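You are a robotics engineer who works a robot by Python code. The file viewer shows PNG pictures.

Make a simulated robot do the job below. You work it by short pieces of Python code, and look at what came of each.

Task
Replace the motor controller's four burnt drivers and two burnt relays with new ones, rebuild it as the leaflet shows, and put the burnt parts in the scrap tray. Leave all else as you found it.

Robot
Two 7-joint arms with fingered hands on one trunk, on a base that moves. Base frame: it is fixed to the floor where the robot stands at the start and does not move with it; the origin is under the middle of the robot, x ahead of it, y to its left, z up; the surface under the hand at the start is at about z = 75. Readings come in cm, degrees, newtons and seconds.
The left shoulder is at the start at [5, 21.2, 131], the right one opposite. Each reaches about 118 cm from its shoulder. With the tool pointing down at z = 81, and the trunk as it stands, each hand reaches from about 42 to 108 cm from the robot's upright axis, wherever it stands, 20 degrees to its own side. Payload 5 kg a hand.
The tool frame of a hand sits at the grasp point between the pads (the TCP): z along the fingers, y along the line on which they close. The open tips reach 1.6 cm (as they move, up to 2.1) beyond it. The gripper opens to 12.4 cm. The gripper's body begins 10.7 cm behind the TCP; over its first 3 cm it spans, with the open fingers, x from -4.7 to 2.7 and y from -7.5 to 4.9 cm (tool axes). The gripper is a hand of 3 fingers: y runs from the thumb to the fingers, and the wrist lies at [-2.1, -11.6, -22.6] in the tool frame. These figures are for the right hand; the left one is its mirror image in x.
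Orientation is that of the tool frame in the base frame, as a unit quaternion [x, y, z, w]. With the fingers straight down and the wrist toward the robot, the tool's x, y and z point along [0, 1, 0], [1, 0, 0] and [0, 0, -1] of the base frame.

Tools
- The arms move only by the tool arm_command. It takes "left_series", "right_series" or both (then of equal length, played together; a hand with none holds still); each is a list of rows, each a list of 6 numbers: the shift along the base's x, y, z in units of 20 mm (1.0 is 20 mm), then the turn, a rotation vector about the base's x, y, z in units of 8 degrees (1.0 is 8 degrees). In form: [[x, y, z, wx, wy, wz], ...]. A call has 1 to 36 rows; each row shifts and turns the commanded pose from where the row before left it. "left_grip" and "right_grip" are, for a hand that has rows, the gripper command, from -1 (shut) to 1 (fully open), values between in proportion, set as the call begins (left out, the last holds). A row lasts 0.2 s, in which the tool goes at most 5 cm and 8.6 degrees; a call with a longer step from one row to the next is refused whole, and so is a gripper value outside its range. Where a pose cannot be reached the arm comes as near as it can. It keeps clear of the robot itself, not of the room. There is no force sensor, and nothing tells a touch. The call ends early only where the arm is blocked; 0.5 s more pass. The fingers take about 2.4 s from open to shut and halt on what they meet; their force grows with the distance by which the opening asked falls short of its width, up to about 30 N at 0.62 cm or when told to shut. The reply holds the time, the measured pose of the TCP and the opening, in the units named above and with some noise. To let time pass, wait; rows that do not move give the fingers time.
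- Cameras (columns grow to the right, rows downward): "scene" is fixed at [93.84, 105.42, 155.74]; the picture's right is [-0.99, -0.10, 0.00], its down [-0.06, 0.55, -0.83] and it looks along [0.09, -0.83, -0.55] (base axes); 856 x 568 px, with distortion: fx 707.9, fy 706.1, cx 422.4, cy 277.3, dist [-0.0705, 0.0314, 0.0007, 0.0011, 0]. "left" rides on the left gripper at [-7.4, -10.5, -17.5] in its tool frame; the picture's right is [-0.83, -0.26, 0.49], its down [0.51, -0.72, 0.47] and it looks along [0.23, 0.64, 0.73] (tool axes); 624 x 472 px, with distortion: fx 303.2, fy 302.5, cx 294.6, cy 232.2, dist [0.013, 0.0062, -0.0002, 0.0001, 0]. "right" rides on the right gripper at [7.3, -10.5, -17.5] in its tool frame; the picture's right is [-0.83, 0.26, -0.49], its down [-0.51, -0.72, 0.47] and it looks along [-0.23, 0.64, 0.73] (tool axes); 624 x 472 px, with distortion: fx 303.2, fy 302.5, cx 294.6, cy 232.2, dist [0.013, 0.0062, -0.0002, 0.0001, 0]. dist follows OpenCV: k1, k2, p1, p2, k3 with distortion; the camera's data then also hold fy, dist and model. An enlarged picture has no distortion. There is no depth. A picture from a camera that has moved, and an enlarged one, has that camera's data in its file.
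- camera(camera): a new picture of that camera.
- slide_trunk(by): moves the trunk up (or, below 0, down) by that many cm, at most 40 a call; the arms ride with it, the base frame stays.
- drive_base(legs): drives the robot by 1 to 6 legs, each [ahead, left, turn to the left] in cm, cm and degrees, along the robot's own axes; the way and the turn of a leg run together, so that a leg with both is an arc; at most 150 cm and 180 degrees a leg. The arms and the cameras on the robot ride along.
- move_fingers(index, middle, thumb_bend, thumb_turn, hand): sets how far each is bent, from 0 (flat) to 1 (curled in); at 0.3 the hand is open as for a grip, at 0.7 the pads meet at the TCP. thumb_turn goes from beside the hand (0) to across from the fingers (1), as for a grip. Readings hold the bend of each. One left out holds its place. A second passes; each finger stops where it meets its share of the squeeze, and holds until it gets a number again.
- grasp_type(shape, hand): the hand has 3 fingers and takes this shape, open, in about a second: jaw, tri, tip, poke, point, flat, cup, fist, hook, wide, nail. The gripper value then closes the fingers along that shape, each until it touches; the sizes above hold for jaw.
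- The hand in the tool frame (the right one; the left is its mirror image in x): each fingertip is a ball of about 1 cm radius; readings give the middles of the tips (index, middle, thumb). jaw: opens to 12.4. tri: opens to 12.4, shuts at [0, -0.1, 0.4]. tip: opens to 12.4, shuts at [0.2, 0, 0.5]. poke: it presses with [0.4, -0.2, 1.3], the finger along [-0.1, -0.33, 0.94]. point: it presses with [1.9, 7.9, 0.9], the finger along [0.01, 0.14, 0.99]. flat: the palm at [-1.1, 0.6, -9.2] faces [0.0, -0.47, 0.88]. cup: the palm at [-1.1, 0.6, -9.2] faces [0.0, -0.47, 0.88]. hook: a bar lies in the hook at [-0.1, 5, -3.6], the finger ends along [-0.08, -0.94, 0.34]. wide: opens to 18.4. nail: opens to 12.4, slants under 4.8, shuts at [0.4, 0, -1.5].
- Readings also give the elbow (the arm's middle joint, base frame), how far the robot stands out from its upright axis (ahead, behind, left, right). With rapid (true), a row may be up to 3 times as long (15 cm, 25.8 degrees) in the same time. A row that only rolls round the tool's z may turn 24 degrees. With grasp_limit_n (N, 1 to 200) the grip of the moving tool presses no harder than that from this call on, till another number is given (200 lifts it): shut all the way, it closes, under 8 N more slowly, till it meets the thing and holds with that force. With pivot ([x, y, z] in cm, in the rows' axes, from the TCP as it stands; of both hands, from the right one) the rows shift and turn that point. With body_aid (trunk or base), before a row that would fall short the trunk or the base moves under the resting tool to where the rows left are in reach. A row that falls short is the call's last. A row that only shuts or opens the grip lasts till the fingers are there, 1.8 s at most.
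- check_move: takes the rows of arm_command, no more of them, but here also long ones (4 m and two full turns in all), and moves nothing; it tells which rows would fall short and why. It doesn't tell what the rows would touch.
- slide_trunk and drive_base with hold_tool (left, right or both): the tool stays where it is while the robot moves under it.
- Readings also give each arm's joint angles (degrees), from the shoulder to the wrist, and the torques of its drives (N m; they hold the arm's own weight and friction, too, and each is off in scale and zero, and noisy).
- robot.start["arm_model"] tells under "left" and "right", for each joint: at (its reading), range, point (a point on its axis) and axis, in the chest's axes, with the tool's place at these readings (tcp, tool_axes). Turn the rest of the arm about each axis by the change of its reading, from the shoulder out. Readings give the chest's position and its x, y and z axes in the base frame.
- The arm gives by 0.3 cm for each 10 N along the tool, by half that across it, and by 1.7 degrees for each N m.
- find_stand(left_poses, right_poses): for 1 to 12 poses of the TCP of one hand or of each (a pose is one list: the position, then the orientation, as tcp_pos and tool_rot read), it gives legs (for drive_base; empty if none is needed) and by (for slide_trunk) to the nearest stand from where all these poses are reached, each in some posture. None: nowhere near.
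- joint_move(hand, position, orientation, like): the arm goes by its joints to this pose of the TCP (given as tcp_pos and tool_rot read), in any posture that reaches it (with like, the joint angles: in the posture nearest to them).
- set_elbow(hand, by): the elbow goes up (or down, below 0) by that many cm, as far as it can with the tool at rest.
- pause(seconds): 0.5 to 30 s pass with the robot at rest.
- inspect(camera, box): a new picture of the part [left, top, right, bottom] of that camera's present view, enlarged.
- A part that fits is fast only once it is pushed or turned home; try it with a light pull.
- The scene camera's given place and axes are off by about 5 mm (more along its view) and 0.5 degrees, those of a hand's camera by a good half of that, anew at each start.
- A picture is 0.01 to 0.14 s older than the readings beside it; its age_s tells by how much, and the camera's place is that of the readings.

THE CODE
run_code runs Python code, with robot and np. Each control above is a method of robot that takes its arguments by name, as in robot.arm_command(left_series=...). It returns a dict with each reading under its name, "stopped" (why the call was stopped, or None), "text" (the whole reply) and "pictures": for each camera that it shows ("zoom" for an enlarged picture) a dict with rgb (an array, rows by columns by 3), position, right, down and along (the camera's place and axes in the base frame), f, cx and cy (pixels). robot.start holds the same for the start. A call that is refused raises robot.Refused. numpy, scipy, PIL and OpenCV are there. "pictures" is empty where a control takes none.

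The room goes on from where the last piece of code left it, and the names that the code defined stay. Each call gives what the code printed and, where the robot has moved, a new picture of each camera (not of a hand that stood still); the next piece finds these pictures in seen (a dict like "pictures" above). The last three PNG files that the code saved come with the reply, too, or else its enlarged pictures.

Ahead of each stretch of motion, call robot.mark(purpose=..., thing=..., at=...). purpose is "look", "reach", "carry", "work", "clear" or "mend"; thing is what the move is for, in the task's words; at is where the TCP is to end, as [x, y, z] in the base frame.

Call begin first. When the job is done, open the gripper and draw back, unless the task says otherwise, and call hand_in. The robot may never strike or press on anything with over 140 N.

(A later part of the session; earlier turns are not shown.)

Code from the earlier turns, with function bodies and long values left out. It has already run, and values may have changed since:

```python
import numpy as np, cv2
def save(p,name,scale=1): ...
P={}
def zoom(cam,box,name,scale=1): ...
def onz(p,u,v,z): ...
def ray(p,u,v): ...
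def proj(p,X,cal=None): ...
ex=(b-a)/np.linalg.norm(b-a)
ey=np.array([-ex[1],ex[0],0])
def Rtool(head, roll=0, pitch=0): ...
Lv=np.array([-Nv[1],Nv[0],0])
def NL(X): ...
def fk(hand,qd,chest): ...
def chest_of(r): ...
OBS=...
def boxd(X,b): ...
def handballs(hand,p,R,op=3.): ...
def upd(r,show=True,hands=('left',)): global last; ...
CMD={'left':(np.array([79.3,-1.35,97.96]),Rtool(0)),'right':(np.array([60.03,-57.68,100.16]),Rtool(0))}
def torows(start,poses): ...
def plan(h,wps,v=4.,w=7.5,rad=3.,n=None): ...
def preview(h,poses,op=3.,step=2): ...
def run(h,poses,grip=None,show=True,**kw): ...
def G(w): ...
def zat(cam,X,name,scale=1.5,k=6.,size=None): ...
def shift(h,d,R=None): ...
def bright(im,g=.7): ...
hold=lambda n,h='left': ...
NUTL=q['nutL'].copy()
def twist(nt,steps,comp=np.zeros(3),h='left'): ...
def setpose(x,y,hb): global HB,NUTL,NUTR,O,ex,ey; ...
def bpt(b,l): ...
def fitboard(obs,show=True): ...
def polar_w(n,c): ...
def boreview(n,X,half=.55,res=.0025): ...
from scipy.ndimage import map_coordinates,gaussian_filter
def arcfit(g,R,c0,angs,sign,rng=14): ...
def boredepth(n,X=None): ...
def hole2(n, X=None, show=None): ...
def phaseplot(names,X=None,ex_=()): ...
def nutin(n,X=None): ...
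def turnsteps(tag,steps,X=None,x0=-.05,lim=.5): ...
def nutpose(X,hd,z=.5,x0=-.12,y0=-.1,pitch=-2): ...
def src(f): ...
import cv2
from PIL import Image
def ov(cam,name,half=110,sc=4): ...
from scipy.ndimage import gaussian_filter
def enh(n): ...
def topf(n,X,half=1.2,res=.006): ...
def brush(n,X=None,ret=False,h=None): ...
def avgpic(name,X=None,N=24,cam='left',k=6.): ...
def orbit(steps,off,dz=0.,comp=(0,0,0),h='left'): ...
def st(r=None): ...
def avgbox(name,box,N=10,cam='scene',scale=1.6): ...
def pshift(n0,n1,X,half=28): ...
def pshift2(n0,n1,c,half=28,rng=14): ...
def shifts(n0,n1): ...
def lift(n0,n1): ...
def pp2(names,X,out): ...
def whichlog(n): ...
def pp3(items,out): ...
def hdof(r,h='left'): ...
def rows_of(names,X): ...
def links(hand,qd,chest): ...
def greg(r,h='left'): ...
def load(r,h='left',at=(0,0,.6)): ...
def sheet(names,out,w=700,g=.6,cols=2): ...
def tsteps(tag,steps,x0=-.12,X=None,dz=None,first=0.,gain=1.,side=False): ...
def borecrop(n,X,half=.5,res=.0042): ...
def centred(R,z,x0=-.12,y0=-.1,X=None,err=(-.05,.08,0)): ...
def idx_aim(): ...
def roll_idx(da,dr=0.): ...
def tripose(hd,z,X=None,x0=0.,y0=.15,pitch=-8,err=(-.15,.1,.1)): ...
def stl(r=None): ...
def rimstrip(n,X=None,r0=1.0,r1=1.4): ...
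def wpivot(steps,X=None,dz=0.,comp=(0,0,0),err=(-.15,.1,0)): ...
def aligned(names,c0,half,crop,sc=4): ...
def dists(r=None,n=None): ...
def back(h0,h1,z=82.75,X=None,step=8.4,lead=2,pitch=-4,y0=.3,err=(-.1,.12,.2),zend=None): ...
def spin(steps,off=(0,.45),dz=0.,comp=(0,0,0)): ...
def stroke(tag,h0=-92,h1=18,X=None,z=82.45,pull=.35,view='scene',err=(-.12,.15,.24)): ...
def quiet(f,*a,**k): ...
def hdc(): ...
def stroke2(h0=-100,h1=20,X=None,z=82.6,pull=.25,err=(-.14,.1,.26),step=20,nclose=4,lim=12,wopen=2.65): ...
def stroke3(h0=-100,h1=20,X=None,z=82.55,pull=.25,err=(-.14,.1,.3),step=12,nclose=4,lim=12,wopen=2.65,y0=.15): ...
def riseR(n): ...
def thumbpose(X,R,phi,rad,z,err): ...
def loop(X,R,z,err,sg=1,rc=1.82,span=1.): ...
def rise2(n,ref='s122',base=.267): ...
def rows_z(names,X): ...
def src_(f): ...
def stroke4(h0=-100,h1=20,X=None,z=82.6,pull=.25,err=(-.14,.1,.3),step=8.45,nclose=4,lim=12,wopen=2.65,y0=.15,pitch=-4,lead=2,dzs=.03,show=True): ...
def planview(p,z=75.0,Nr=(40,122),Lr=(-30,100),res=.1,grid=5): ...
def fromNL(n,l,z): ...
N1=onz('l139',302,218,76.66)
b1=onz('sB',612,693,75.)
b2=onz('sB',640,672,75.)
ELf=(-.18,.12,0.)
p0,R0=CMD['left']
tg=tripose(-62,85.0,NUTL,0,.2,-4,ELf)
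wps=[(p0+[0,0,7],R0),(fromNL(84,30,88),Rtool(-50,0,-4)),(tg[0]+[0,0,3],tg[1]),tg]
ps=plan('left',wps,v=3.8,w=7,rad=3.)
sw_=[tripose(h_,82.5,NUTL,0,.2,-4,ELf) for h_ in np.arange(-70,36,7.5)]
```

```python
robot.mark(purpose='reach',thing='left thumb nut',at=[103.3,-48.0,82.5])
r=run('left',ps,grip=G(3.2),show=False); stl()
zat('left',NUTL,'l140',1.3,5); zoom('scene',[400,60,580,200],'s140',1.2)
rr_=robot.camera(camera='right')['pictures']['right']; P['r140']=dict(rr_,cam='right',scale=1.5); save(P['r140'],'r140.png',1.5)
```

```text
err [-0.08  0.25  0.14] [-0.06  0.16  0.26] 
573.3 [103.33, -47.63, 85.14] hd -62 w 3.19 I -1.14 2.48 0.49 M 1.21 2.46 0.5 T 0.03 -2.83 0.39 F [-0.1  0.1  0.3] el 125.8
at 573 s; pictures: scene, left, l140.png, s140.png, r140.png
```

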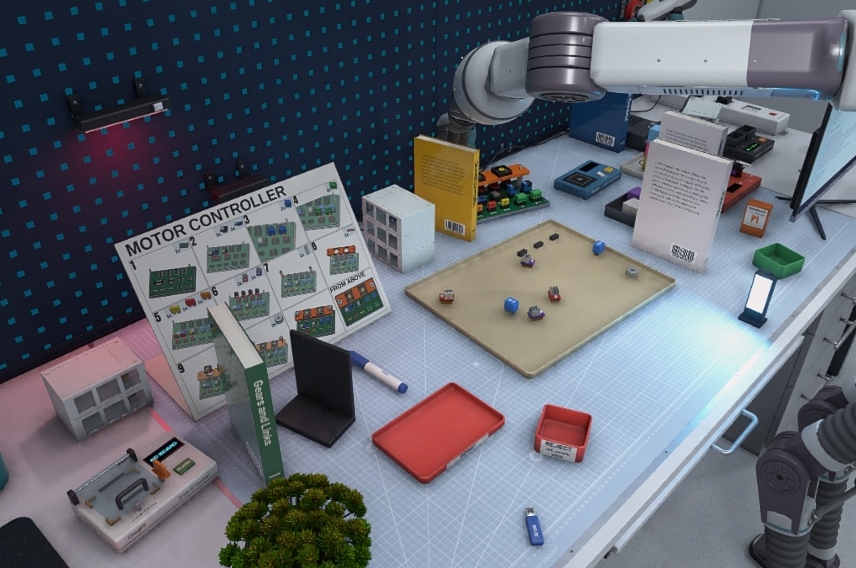

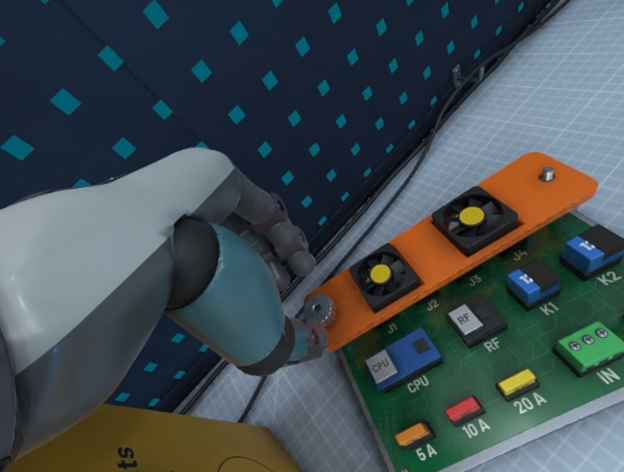

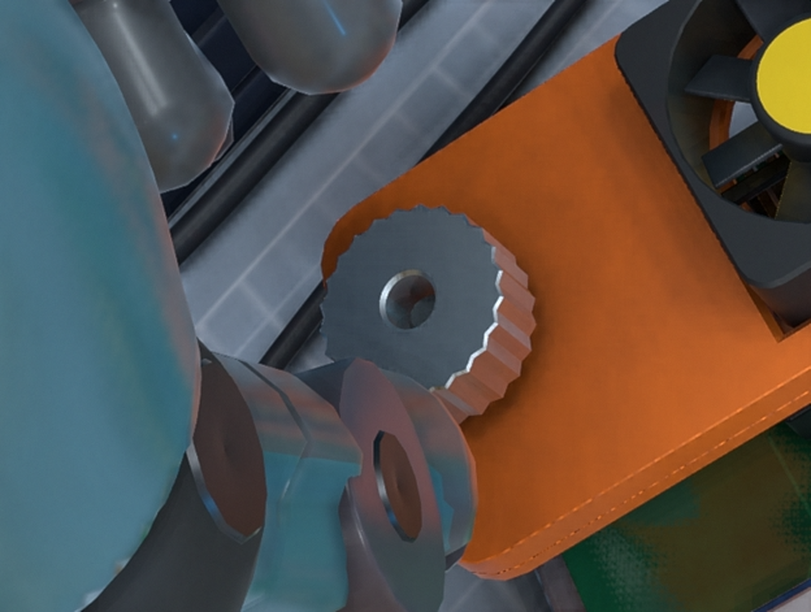

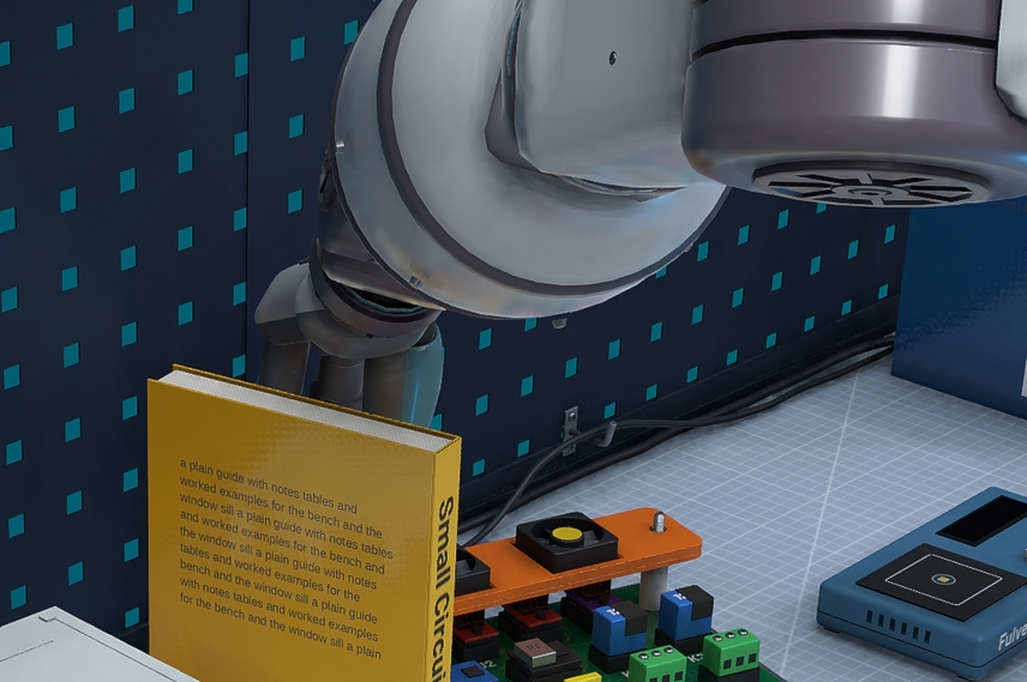

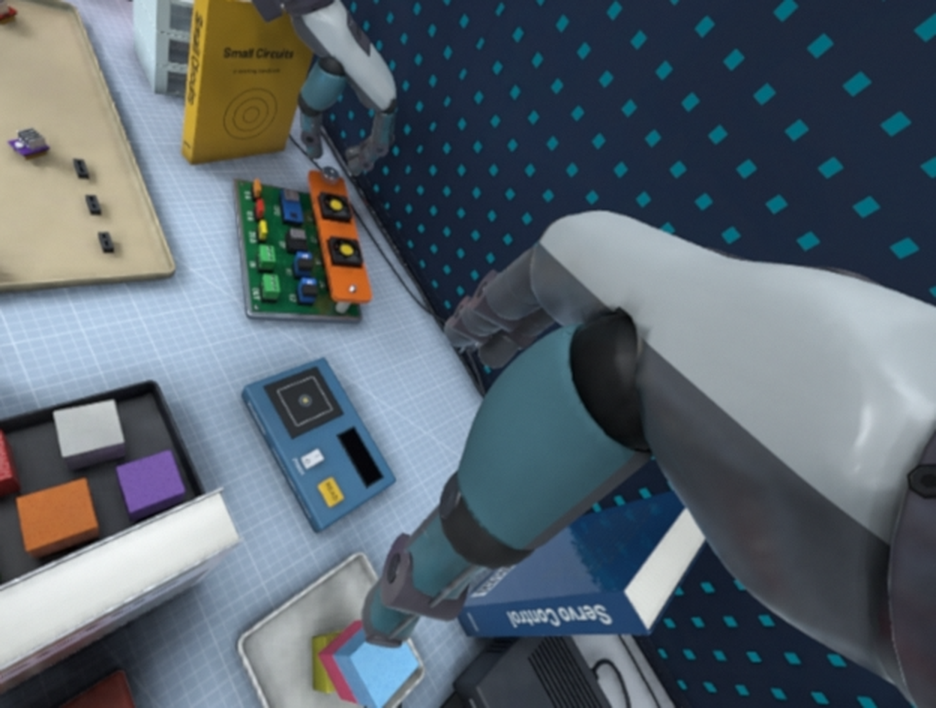

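```python
print('nutL',onz('l140',408,299,81.904),NUTL, hole2('l140',NUTL))
o,d=ray('s140',385,322)
for L_ in (34,36,38,40):
    t=(L_-o@Lv)/(d@Lv); print(np.round(NL(o+t*d),1))
o,d=ray('s140',550,318)
for L_ in (38,41,44,47):
    t=(L_-o@Lv)/(d@Lv); print('forearm',np.round(NL(o+t*d),1))
p_,R_,pts_,_=fk('left',np.array(last['left_joint angles']),chest_of(last)); print('wrist',NL(pts_[5]),'elbow',NL(pts_[3]))
zoom('right',[150,0,290,110],'r141',1.3)
```

```text
nutL [103.36  -48.059  81.904] [103.342 -47.967  81.904] [103.368 -48.052  81.904]
[103.9  34.   97.9]
[102.   36.   98.9]
[100.1  38.  100. ]
[ 98.3  40.  101.1]
forearm [ 90.8  38.  102.8]
forearm [ 88.3  41.  104.3]
forearm [ 85.7  44.  105.9]
forearm [ 83.2  47.  107.4]
wrist [ 98.264  37.17  106.887] elbow [ 63.076  56.219 125.912]
at 573 s; pictures: r141.png
```

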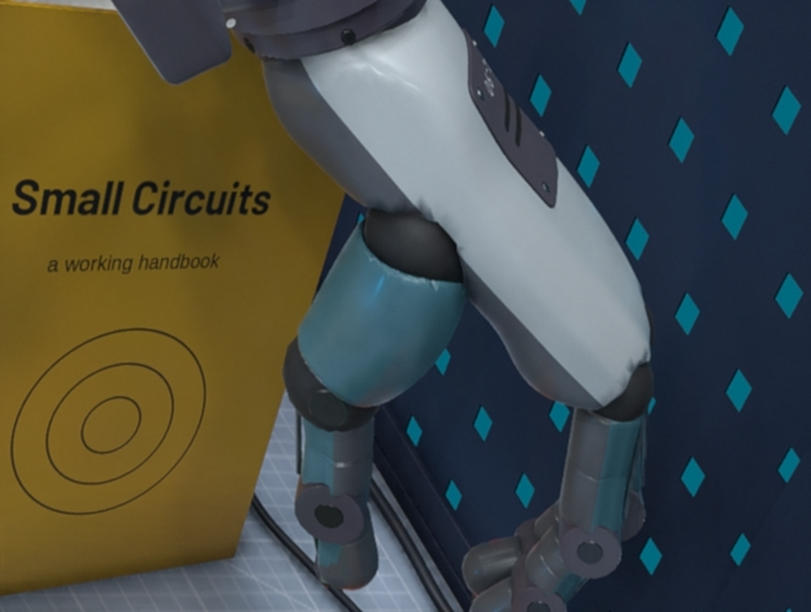

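```python
XL=np.array([103.35,-48.02,81.904]); EF=(-.1,.22,.12)
ps=[tripose(-65,84.1,XL,0,.2,-4,EF),tripose(-69,83.1,XL,0,.2,-4,EF),tripose(-72,82.5,XL,0,.2,-4,EF)]
r=run('left',ps,show=False); stl(); dists(n=XL)
zat('left',XL,'l142',1.3,5); zoom('scene',[400,60,580,200],'s142',1.2); zat('right',XL,'r142',1.,8)
```

```text
err [-0.05  0.15  0.12] [-0.16 -0.08  0.19] 
574.4 [103.33, -47.86, 82.5] hd -72 w 3.19 I -1.14 2.48 0.49 M 1.21 2.46 0.5 T 0.03 -2.83 0.39 F [ 0.2  0.4 -1. ] el 121.97
   dist,z I M T [(2.6, 82.19), (2.64, 82.18), (2.95, 81.9)]
at 574 s; pictures: scene, left, l142.png, s142.png, r142.png
```

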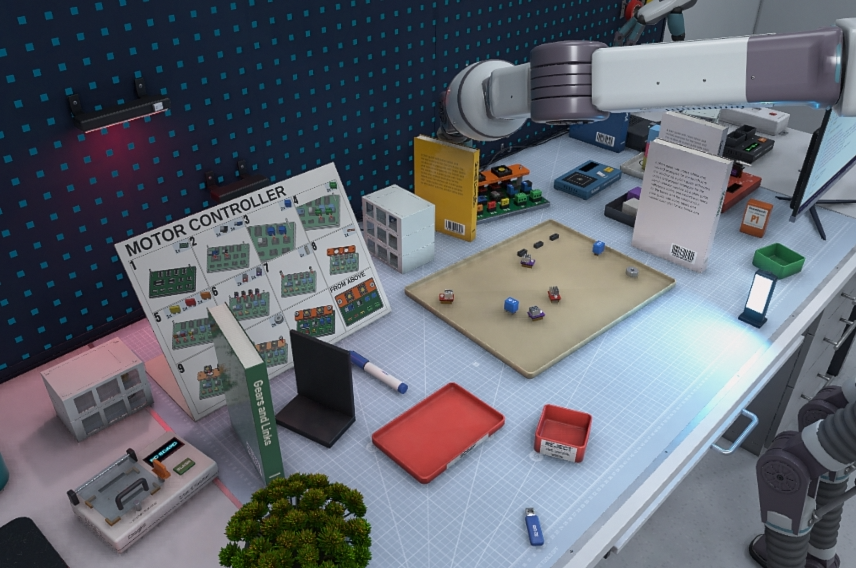

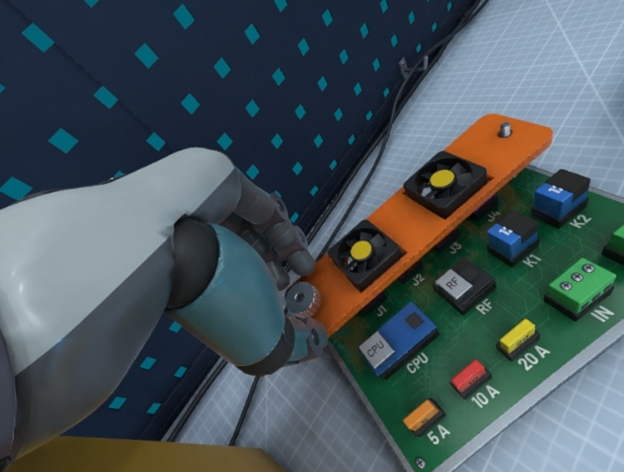

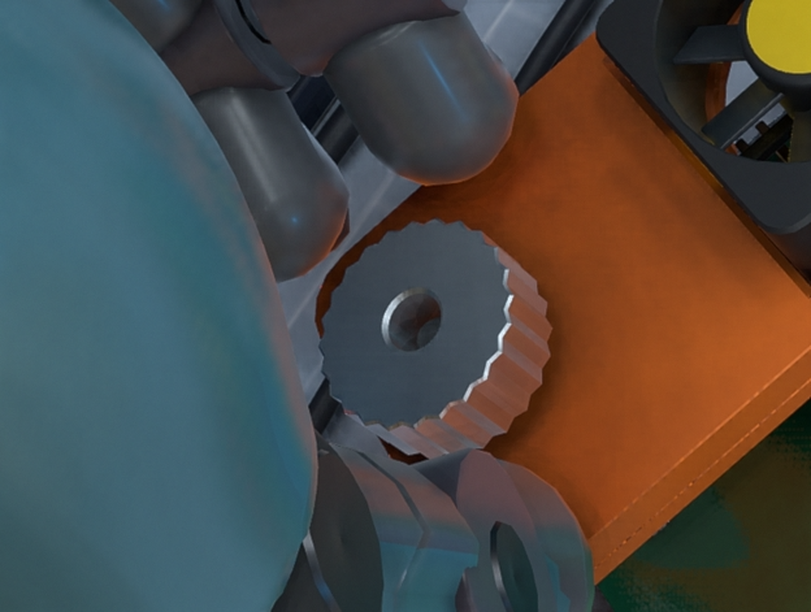

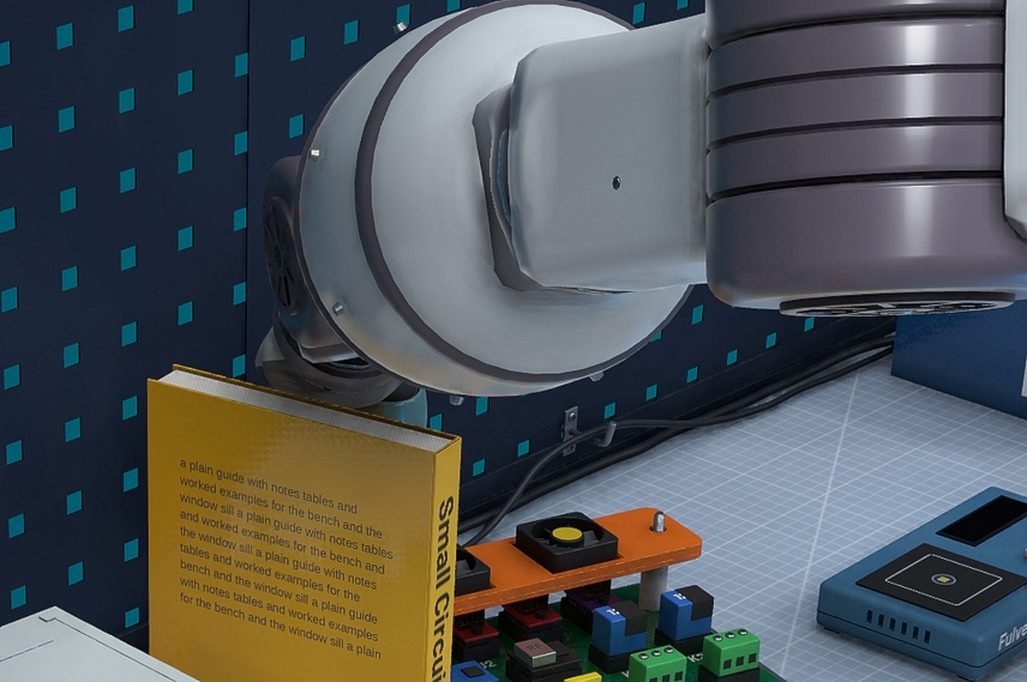

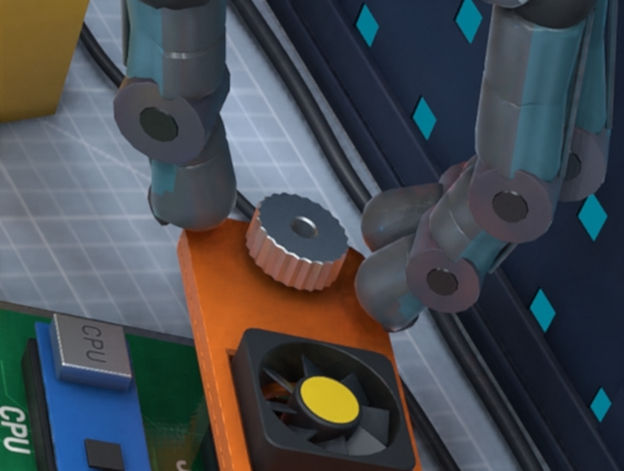

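```python
robot.mark(purpose='work',thing='left thumb nut',at=[103.3,-48.0,82.5])
c0_=CMD['left']; up_=shift('left',[0,0,.08])
r=run('left',[up_,up_,up_]+[c0_]*6,grip=-1,grasp_limit_n=12,show=False); stl(); dists(n=XL)
zat('left',XL,'l143',1.,6); zat('right',XL,'r143',1.,8)
```

```text
err [-0.02  0.12  0.17] [-0.28 -0.1   0.3 ] 
577.5 [103.36, -47.89, 82.55] hd -72 w 1.85 I -1.15 1.72 0.35 M 1.19 1.44 0.38 T -0.07 -1.95 0.34 F [-2.3 -0.8  2.2] el 122.05
   dist,z I M T [(1.96, 82.33), (1.83, 82.28), (2.04, 82.06)]
at 578 s; pictures: scene, left, l143.png, r143.png
```

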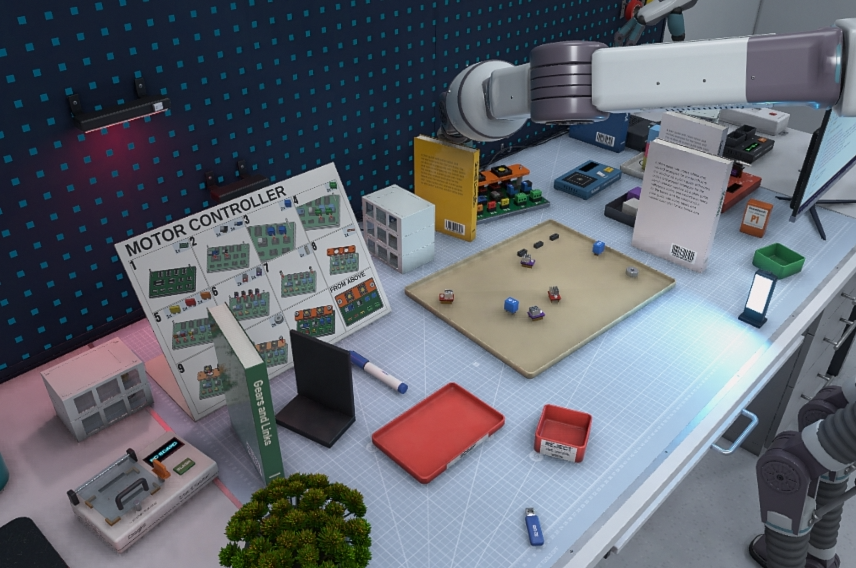

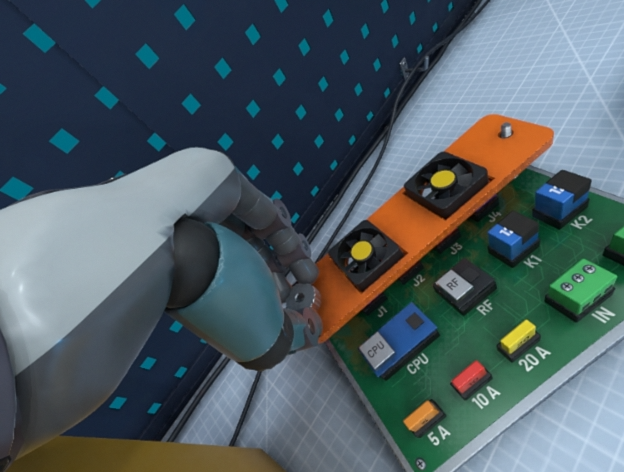

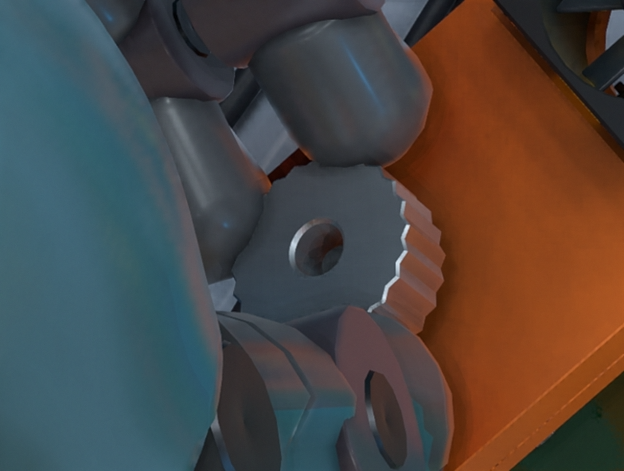

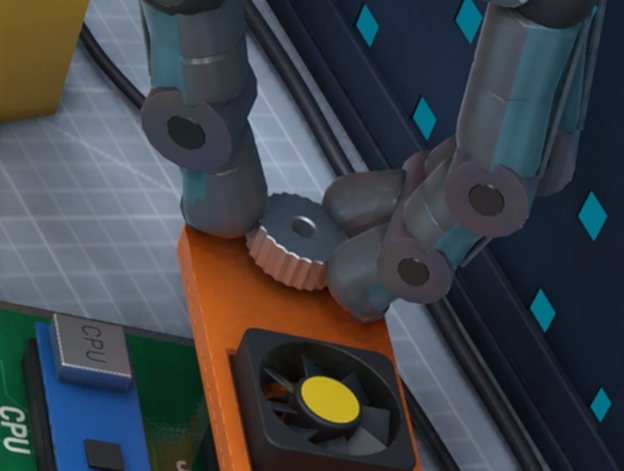

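```python
n=13
r=run('left',wpivot([103/n]*n,XL,dz=.05,err=(-.1,.15,0)),show=False); stl(); dists(n=XL)
zat('left',XL,'l144',1.,6); zat('right',XL,'r144',1.,8)
sheet(['l143','l144','r143','r144'],'sh.png',w=624)
```

```text
err [-0.02  0.09  0.03] [-0.38  0.11 -0.14] 
580.6 [103.29, -48.19, 82.46] hd 31 w 1.66 I -1.28 1.46 0.48 M 1.36 1.57 0.5 T -0.25 -1.99 0.26 F [ 3.8 -0.8  0.5] el 119.66
   dist,z I M T [(1.94, 82.08), (1.92, 82.06), (2.14, 82.07)]
at 581 s; pictures: scene, left, l144.png, r144.png, sh.png
```

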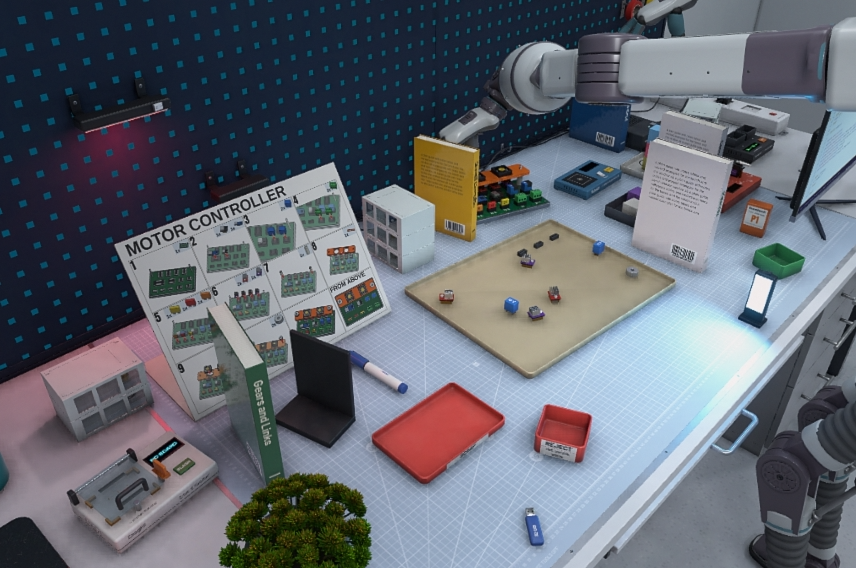

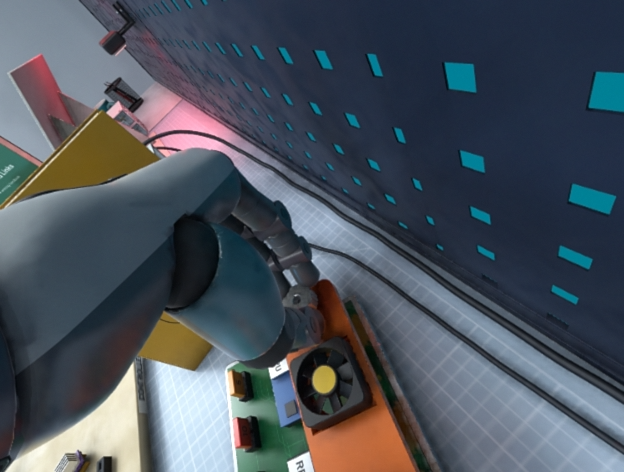

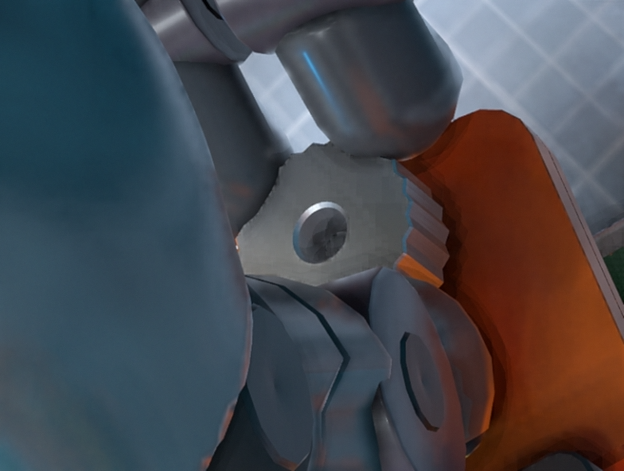

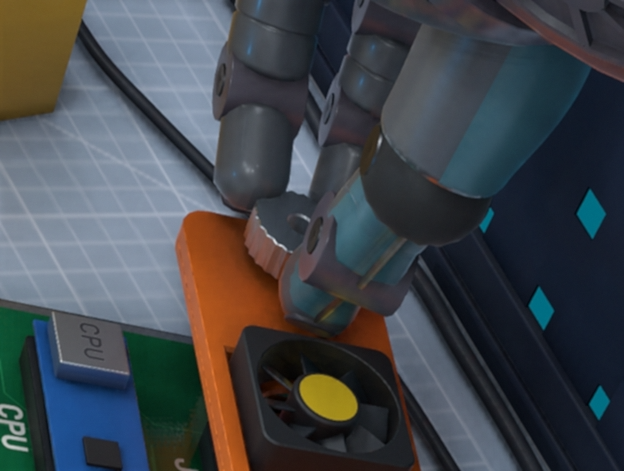

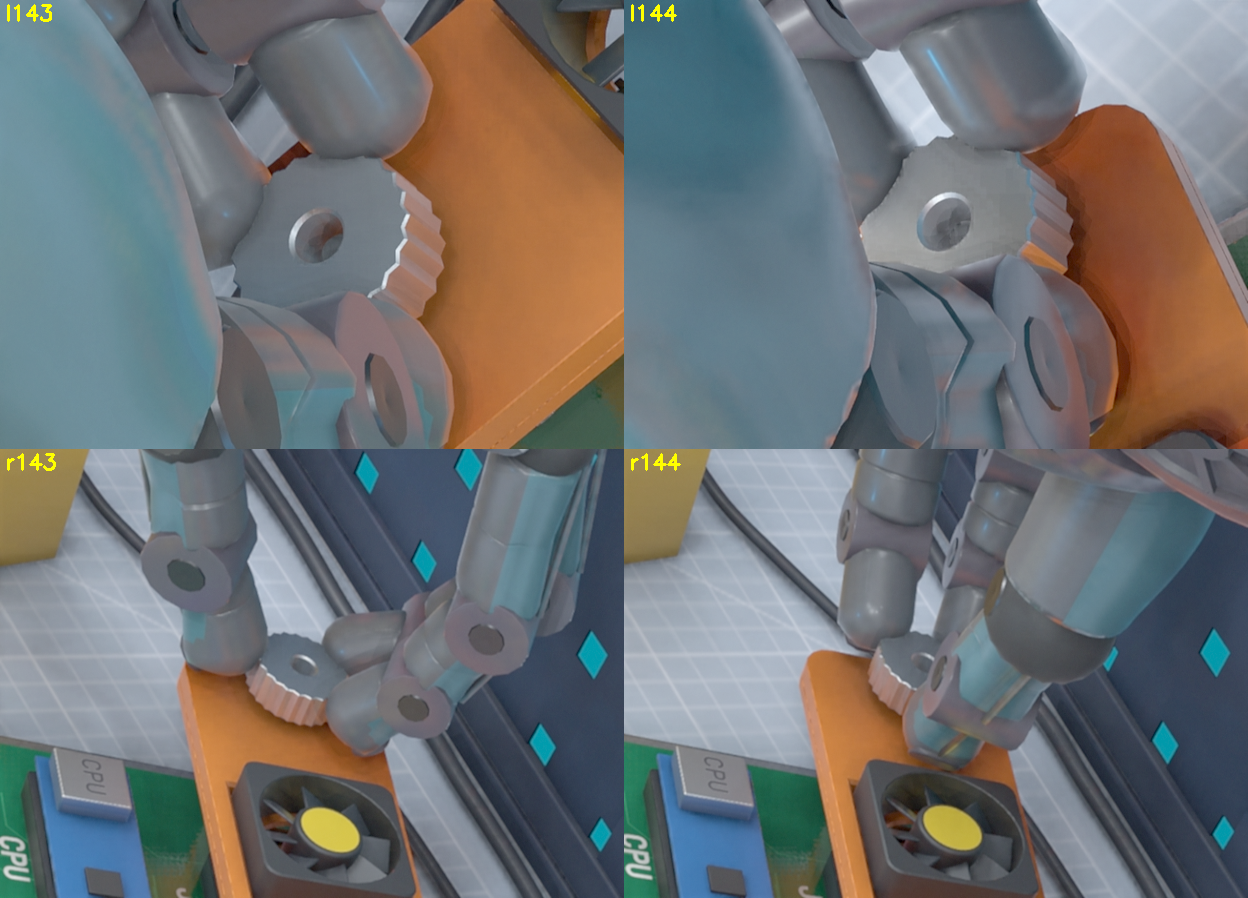

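```python
def riseL(n,ref='r142'):
    zat('right',XL,n,1.,8)
    e=pshift2(ref,n,(304,228),20,30); f=pshift2(ref,n,(100,350),36,30); g_=pshift2(ref,n,(215,330),26,30)
    k=proj(P[ref],XL+[0,0,1])[0]-proj(P[ref],XL)[0]; d=np.array(e)-np.array(f); v=float(d@k/(k@k))
    print('   riseL',n,round(v,3),'nut',e,'cpu',f,'plate',g_,'k',np.round(k,1)); return v
def stroke5(tag,h0,h1,X,z=82.5,pull=0,err=(-.07,.15,.12),step=8.45,nclose=4,lim=12,wopen=2.5,y0=.2,pitch=-4,lead=1,dzs=.03,meas_=None):
    r=quiet(run,'left',back(hdc(),h0,z=z+.12,X=X,step=step,y0=y0,err=err,zend=z,lead=lead,pitch=pitch),grip=G(wopen),show=False,grasp_limit_n=lim)
    if r['stopped']: print('STOP',r['stopped']); return r,None
    v=meas_(tag) if meas_ else None
    dz=float(np.clip(z-r['left_tcp_pos'][2],-.2,.2)) if load(r)[0][2]<2 else 0.
    CMD0=CMD['left']; CMD['left']=(CMD0[0]+[0,0,dz],CMD0[1]); n=int(np.ceil(abs(h1-h0)/step)); ps=hold(nclose)+wpivot([(h1-h0)/n]*n,X,dz=dzs*np.sign(h1-h0),err=(err[0],err[1],0)); CMD['left']=CMD0
    if pull: ps.append((ps[-1][0]+[0,0,pull],ps[-1][1]))
    r=quiet(run,'left',ps,grip=-1,show=False)
    if r['stopped']: print('STOP',r['stopped'])
    stl(); return r,v
for i in range(4):
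    r,v=stroke5('r15%d'%i,-72,29,XL,z=82.5,nclose=5,dzs=.08,meas_=riseL); dists(n=XL)
    if r['stopped'] or r['left_elbow'][2]<116: break
```

```text
riseL r150 0.021 nut [-0.71  0.74] cpu [-1.3   1.22] plate [-0.54  1.78] k [ 12.2 -29.1]
588.7 [103.21, -48.2, 82.56] hd 29 w 1.66 I -1.19 1.63 0.4 M 1.28 1.73 0.5 T -0.46 -1.66 0.27 F [2.7 0.  2.2] el 118.99
   dist,z I M T [(1.93, 82.27), (1.95, 82.17), (1.93, 82.19)]
   riseL r151 -0.004 nut [-1.14  1.  ] cpu [-1.12  0.88] plate [-0.8   1.99] k [ 12.2 -29.1]
601.3 [103.21, -48.08, 82.68] hd 29 w 1.73 I -1.28 1.54 0.48 M 1.18 1.65 0.47 T 0.35 -1.89 0.36 F [-0.8 -0.4  1. ] el 118.4
   dist,z I M T [(1.9, 82.31), (1.94, 82.31), (2.05, 82.2)]
   riseL r152 0.004 nut [-1.31  8.22] cpu [-1.69  8.19] plate [-0.12 10.05] k [ 12.2 -29.1]
613.9 [103.12, -48.24, 82.61] hd 29 w 1.66 I -1.25 1.48 0.54 M 1.23 1.85 0.46 T -0.41 -1.79 0.37 F [ 5.6  0.6 -0. ] el 118.67
   dist,z I M T [(1.79, 82.17), (1.94, 82.27), (2.13, 82.13)]
   riseL r153 0.012 nut [-0.53  1.68] cpu [-0.71  2.  ] plate [0.82 3.75] k [ 12.2 -29.1]
622.3 [103.11, -48.23, 83.01] hd 29 w 1.63 I -1.21 1.4 0.45 M 1.28 1.57 0.39 T -0.42 -1.72 0.4 F [2.2 0.5 5.5] el 118.2
   dist,z I M T [(1.7, 82.66), (1.76, 82.73), (2.06, 82.49)]
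at 622 s; pictures: scene, left, r151.png, r152.png, r153.png
```

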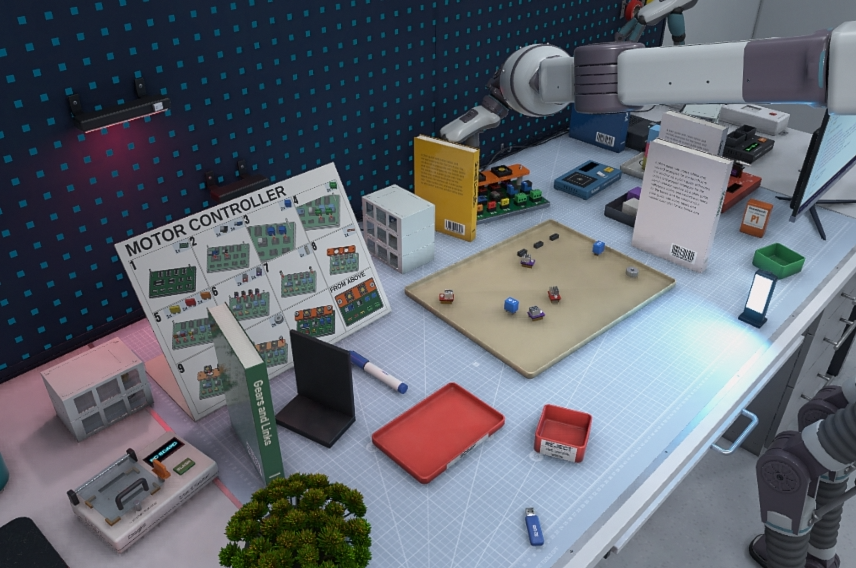

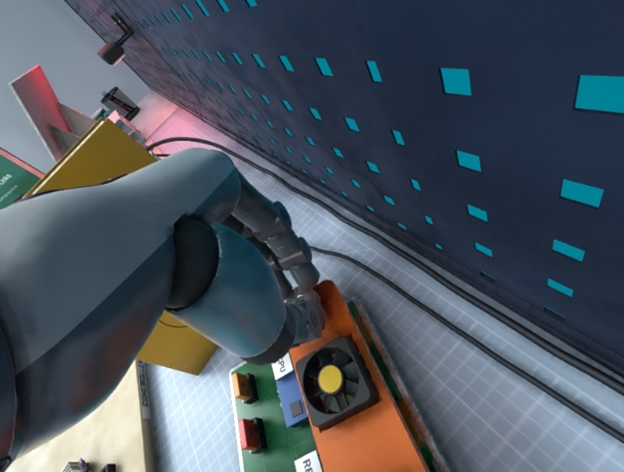

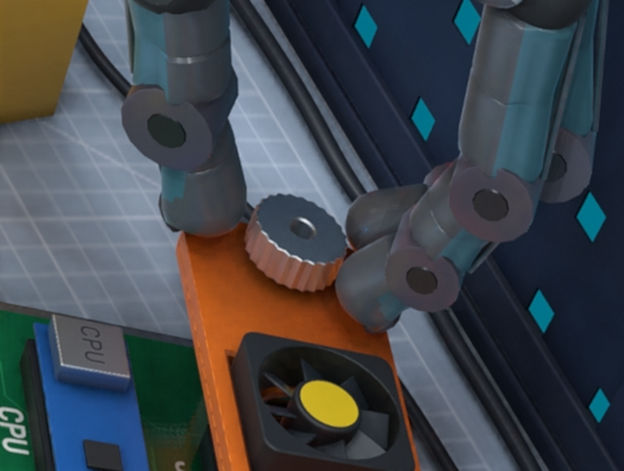

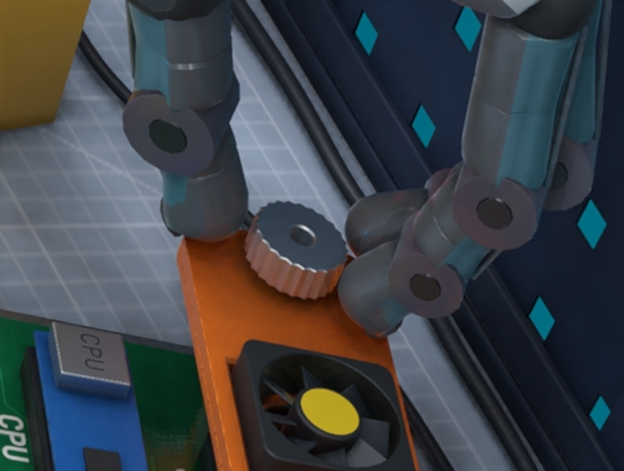

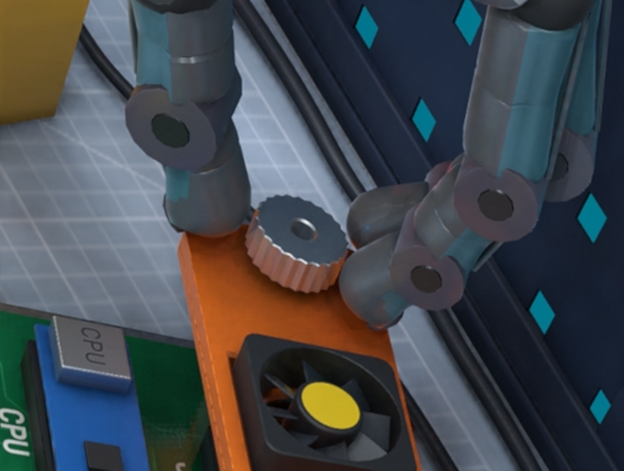

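```python
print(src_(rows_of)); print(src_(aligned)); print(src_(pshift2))
ims=[]
for n_ in ['r142','r150','r151','r152','r153']:
    e=pshift2('r142',n_,(304,228),20,30) if n_!='r142' else (0,0)
    M=np.array([[4,0,-4*(304+e[0])+260],[0,4,-4*(228+e[1])+180]],float)
    im=cv2.warpAffine(P[n_]['rgb'],M,(480,480),flags=cv2.INTER_CUBIC); im=bright(im,.7).copy(); cv2.putText(im,n_,(5,20),0,.7,(255,255,0),2); ims.append(im)
zat('left',XL,'l154',1.,6); zat('right',XL,'r154',1.,8)
ims.append(cv2.resize(P['l154']['rgb'],(480,480)))
Image.fromarray(np.vstack([np.hstack(ims[:3]),np.hstack(ims[3:])])).save('sh.png')
```

```text
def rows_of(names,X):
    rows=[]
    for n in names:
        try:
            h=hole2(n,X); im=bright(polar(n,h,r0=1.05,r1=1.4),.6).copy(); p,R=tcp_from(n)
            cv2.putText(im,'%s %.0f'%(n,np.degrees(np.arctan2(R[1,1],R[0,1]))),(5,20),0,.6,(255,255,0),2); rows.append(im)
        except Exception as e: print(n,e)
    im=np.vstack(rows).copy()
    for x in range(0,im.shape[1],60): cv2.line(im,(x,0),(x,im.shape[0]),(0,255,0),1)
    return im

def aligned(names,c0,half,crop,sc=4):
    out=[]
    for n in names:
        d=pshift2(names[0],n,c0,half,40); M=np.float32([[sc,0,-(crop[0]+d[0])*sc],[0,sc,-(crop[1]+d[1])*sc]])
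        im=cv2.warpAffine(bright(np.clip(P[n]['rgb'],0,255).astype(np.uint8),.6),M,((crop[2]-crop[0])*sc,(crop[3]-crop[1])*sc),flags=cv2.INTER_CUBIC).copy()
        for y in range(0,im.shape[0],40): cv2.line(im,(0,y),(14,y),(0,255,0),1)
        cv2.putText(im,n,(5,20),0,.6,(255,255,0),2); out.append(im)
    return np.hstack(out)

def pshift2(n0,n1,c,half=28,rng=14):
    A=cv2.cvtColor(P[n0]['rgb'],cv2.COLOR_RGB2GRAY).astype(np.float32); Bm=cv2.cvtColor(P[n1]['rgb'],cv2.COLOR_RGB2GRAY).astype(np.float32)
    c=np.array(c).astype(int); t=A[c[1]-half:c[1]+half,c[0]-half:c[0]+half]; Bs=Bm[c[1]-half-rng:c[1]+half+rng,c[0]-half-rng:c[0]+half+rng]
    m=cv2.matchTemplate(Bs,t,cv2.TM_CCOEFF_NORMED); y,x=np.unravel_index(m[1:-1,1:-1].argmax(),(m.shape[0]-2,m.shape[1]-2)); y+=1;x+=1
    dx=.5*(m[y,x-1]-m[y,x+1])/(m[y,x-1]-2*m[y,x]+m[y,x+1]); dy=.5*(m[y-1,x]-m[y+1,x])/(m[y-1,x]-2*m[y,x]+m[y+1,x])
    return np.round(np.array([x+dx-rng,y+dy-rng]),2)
at 622 s; pictures: l154.png, r154.png, sh.png
```

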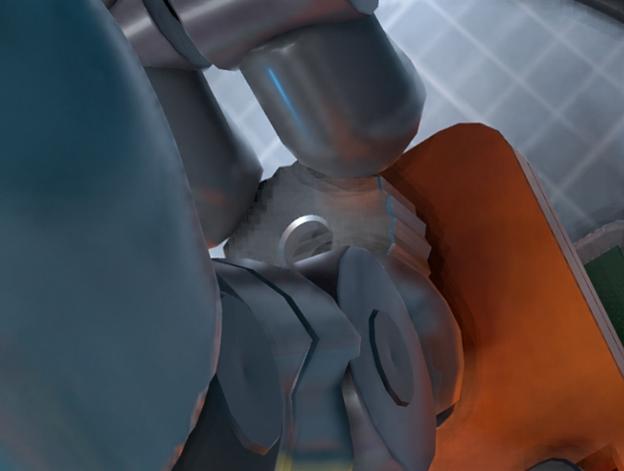

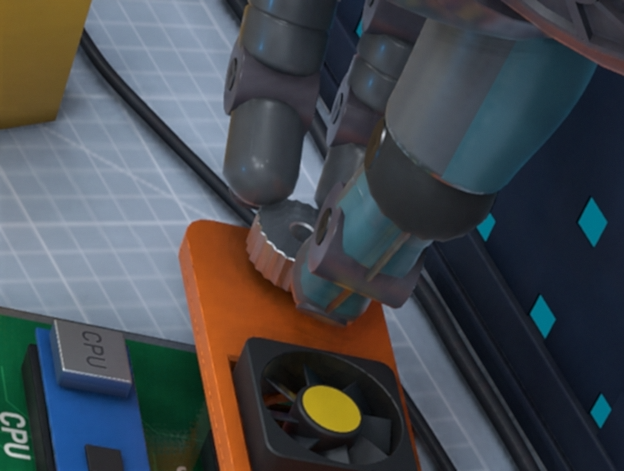

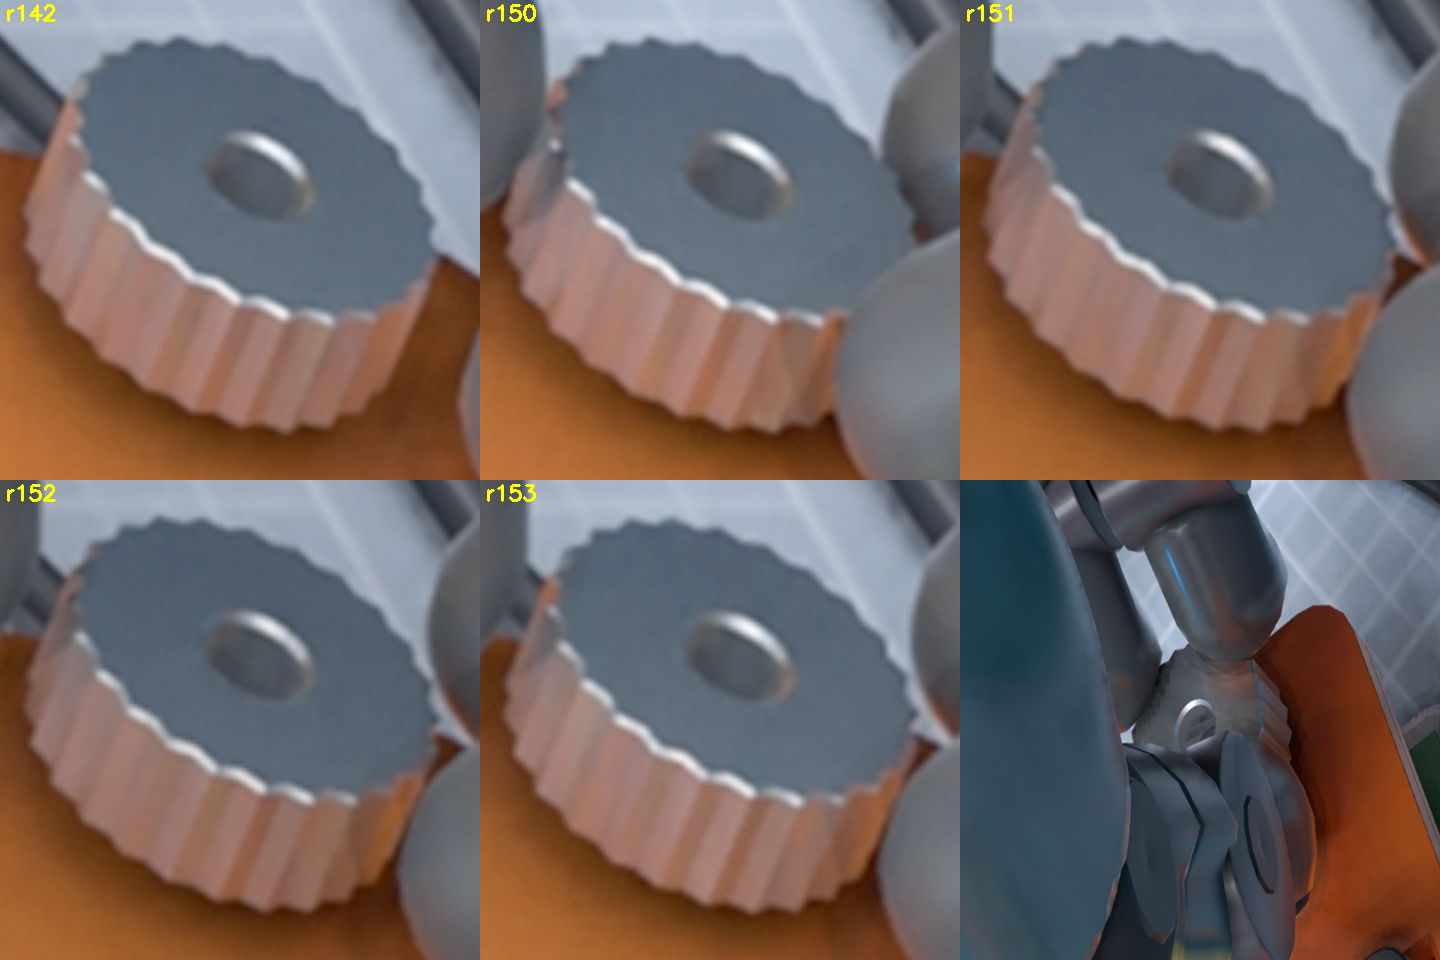

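```python
def phaseR(n,ref='r142',a0=-150,a1=-45):
    # phase of the knurl on the side that faces the right camera (deg, CCW +, mod 15)
    e=pshift2(ref,n,(100,350),36,30) if n!=ref else np.zeros(2)
    an=np.radians(np.arange(a0,a1,.5)); out=[]
    for dz in (-.35,-.5,-.65,-.8):
        pts=XLr+np.outer(np.cos(an),ex)*1.17+np.outer(np.sin(an),ey)*1.17+[0,0,dz]
        uv=proj(P[ref],pts)+e; g=cv2.cvtColor(P[n]['rgb'],cv2.COLOR_RGB2GRAY).astype(float)
        out.append(map_coordinates(g,[uv[:,1],uv[:,0]],order=1))
    s=np.mean(out,0); s=s-gaussian_filter(s,14); wv=np.hanning(len(s)); c=np.sum(s*wv*np.exp(1j*24*an))
    return round(float(np.degrees(np.angle(c))/24%15),1),round(float(abs(c)/wv.sum()),1)
XLr=onz('r142',304,228,81.904); d_=np.array(P['r142']['position'])-XLr; print(XLr,np.degrees(np.arctan2(d_@ey,d_@ex)))
for n_ in ['r142','r143','r144','r150','r151','r152','r153','r154']: print(n_,phaseR(n_,a0=-85,a1=-20),phaseR(n_,a0=-60,a1=0))
```

```text
[103.315 -47.793  81.904] -23.65029736869963
r142 (14.4, 1.0) (10.3, 3.6)
r143 (14.4, 1.1) (10.3, 3.3)
r144 (11.2, 1.1) (11.0, 2.6)
r150 (2.8, 1.2) (13.7, 2.8)
r151 (4.3, 1.0) (0.6, 2.4)
r152 (7.8, 1.2) (3.5, 1.9)
r153 (11.1, 1.3) (6.2, 2.8)
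r154 (10.9, 0.6) (9.1, 4.1)
at 622 s; pictures: none, as the robot has not moved
```

```python
def phR(n): zat('right',XL,n,1.,8); return phaseR(n,a0=-60,a1=0)
EF=(-.05,.13,.12)
r=quiet(run,'left',back(hdc(),-72,z=82.6,X=XL,step=8.45,y0=.2,err=EF,zend=82.42,lead=1,pitch=-3),grip=G(2.5),show=False,grasp_limit_n=12); stl(); print(phR('r155'))
r=quiet(run,'left',hold(5),grip=-1,show=False); stl(); dists(n=XL); print(phR('r156'))
for i in range(3):
    r=quiet(run,'left',wpivot([7.5],XL,err=(EF[0],EF[1],0)),show=False); stl(); print(phR('r157_%d'%i),'tz',round(load(r)[1],3))
```

```text
626.0 [103.18, -47.76, 82.54] hd -72 w 2.46 I -1.27 2.23 0.48 M 1.32 2.14 0.45 T -0.09 -2.27 0.41 F [ 0.5  0.4 -0.5] el 120.65
(10.5, 2.1)
627.8 [103.21, -47.78, 82.56] hd -72 w 1.41 I -1.18 1.73 0.5 M 1.17 1.69 0.48 T -0.05 -1.78 0.36 F [-0.5  1.1  0.3] el 120.65
   dist,z I M T [(1.93, 82.15), (1.82, 82.16), (2.03, 82.11)]
(9.9, 2.4)
628.6 [103.15, -47.79, 82.55] hd -64 w 1.38 I -1.35 1.75 0.48 M 1.22 1.77 0.44 T 0.23 -1.89 0.36 F [0.3 1.3 3.3] el 122.26
(9.0, 2.6) tz 0.164
629.3 [103.15, -47.66, 82.48] hd -57 w 1.39 I -1.35 1.75 0.48 M 1.22 1.77 0.44 T 0.35 -1.75 0.27 F [-0. -0.  2.] el 122.99
(10.4, 2.4) tz 0.05
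630.0 [103.04, -47.8, 82.59] hd -50 w 1.42 I -1.35 1.75 0.48 M 1.32 1.72 0.48 T -0.04 -1.81 0.28 F [0.7 1.2 1. ] el 123.36
(11.2, 2.0) tz 0.088
at 630 s; pictures: scene, left, r157_0.png, r157_1.png, r157_2.png
```

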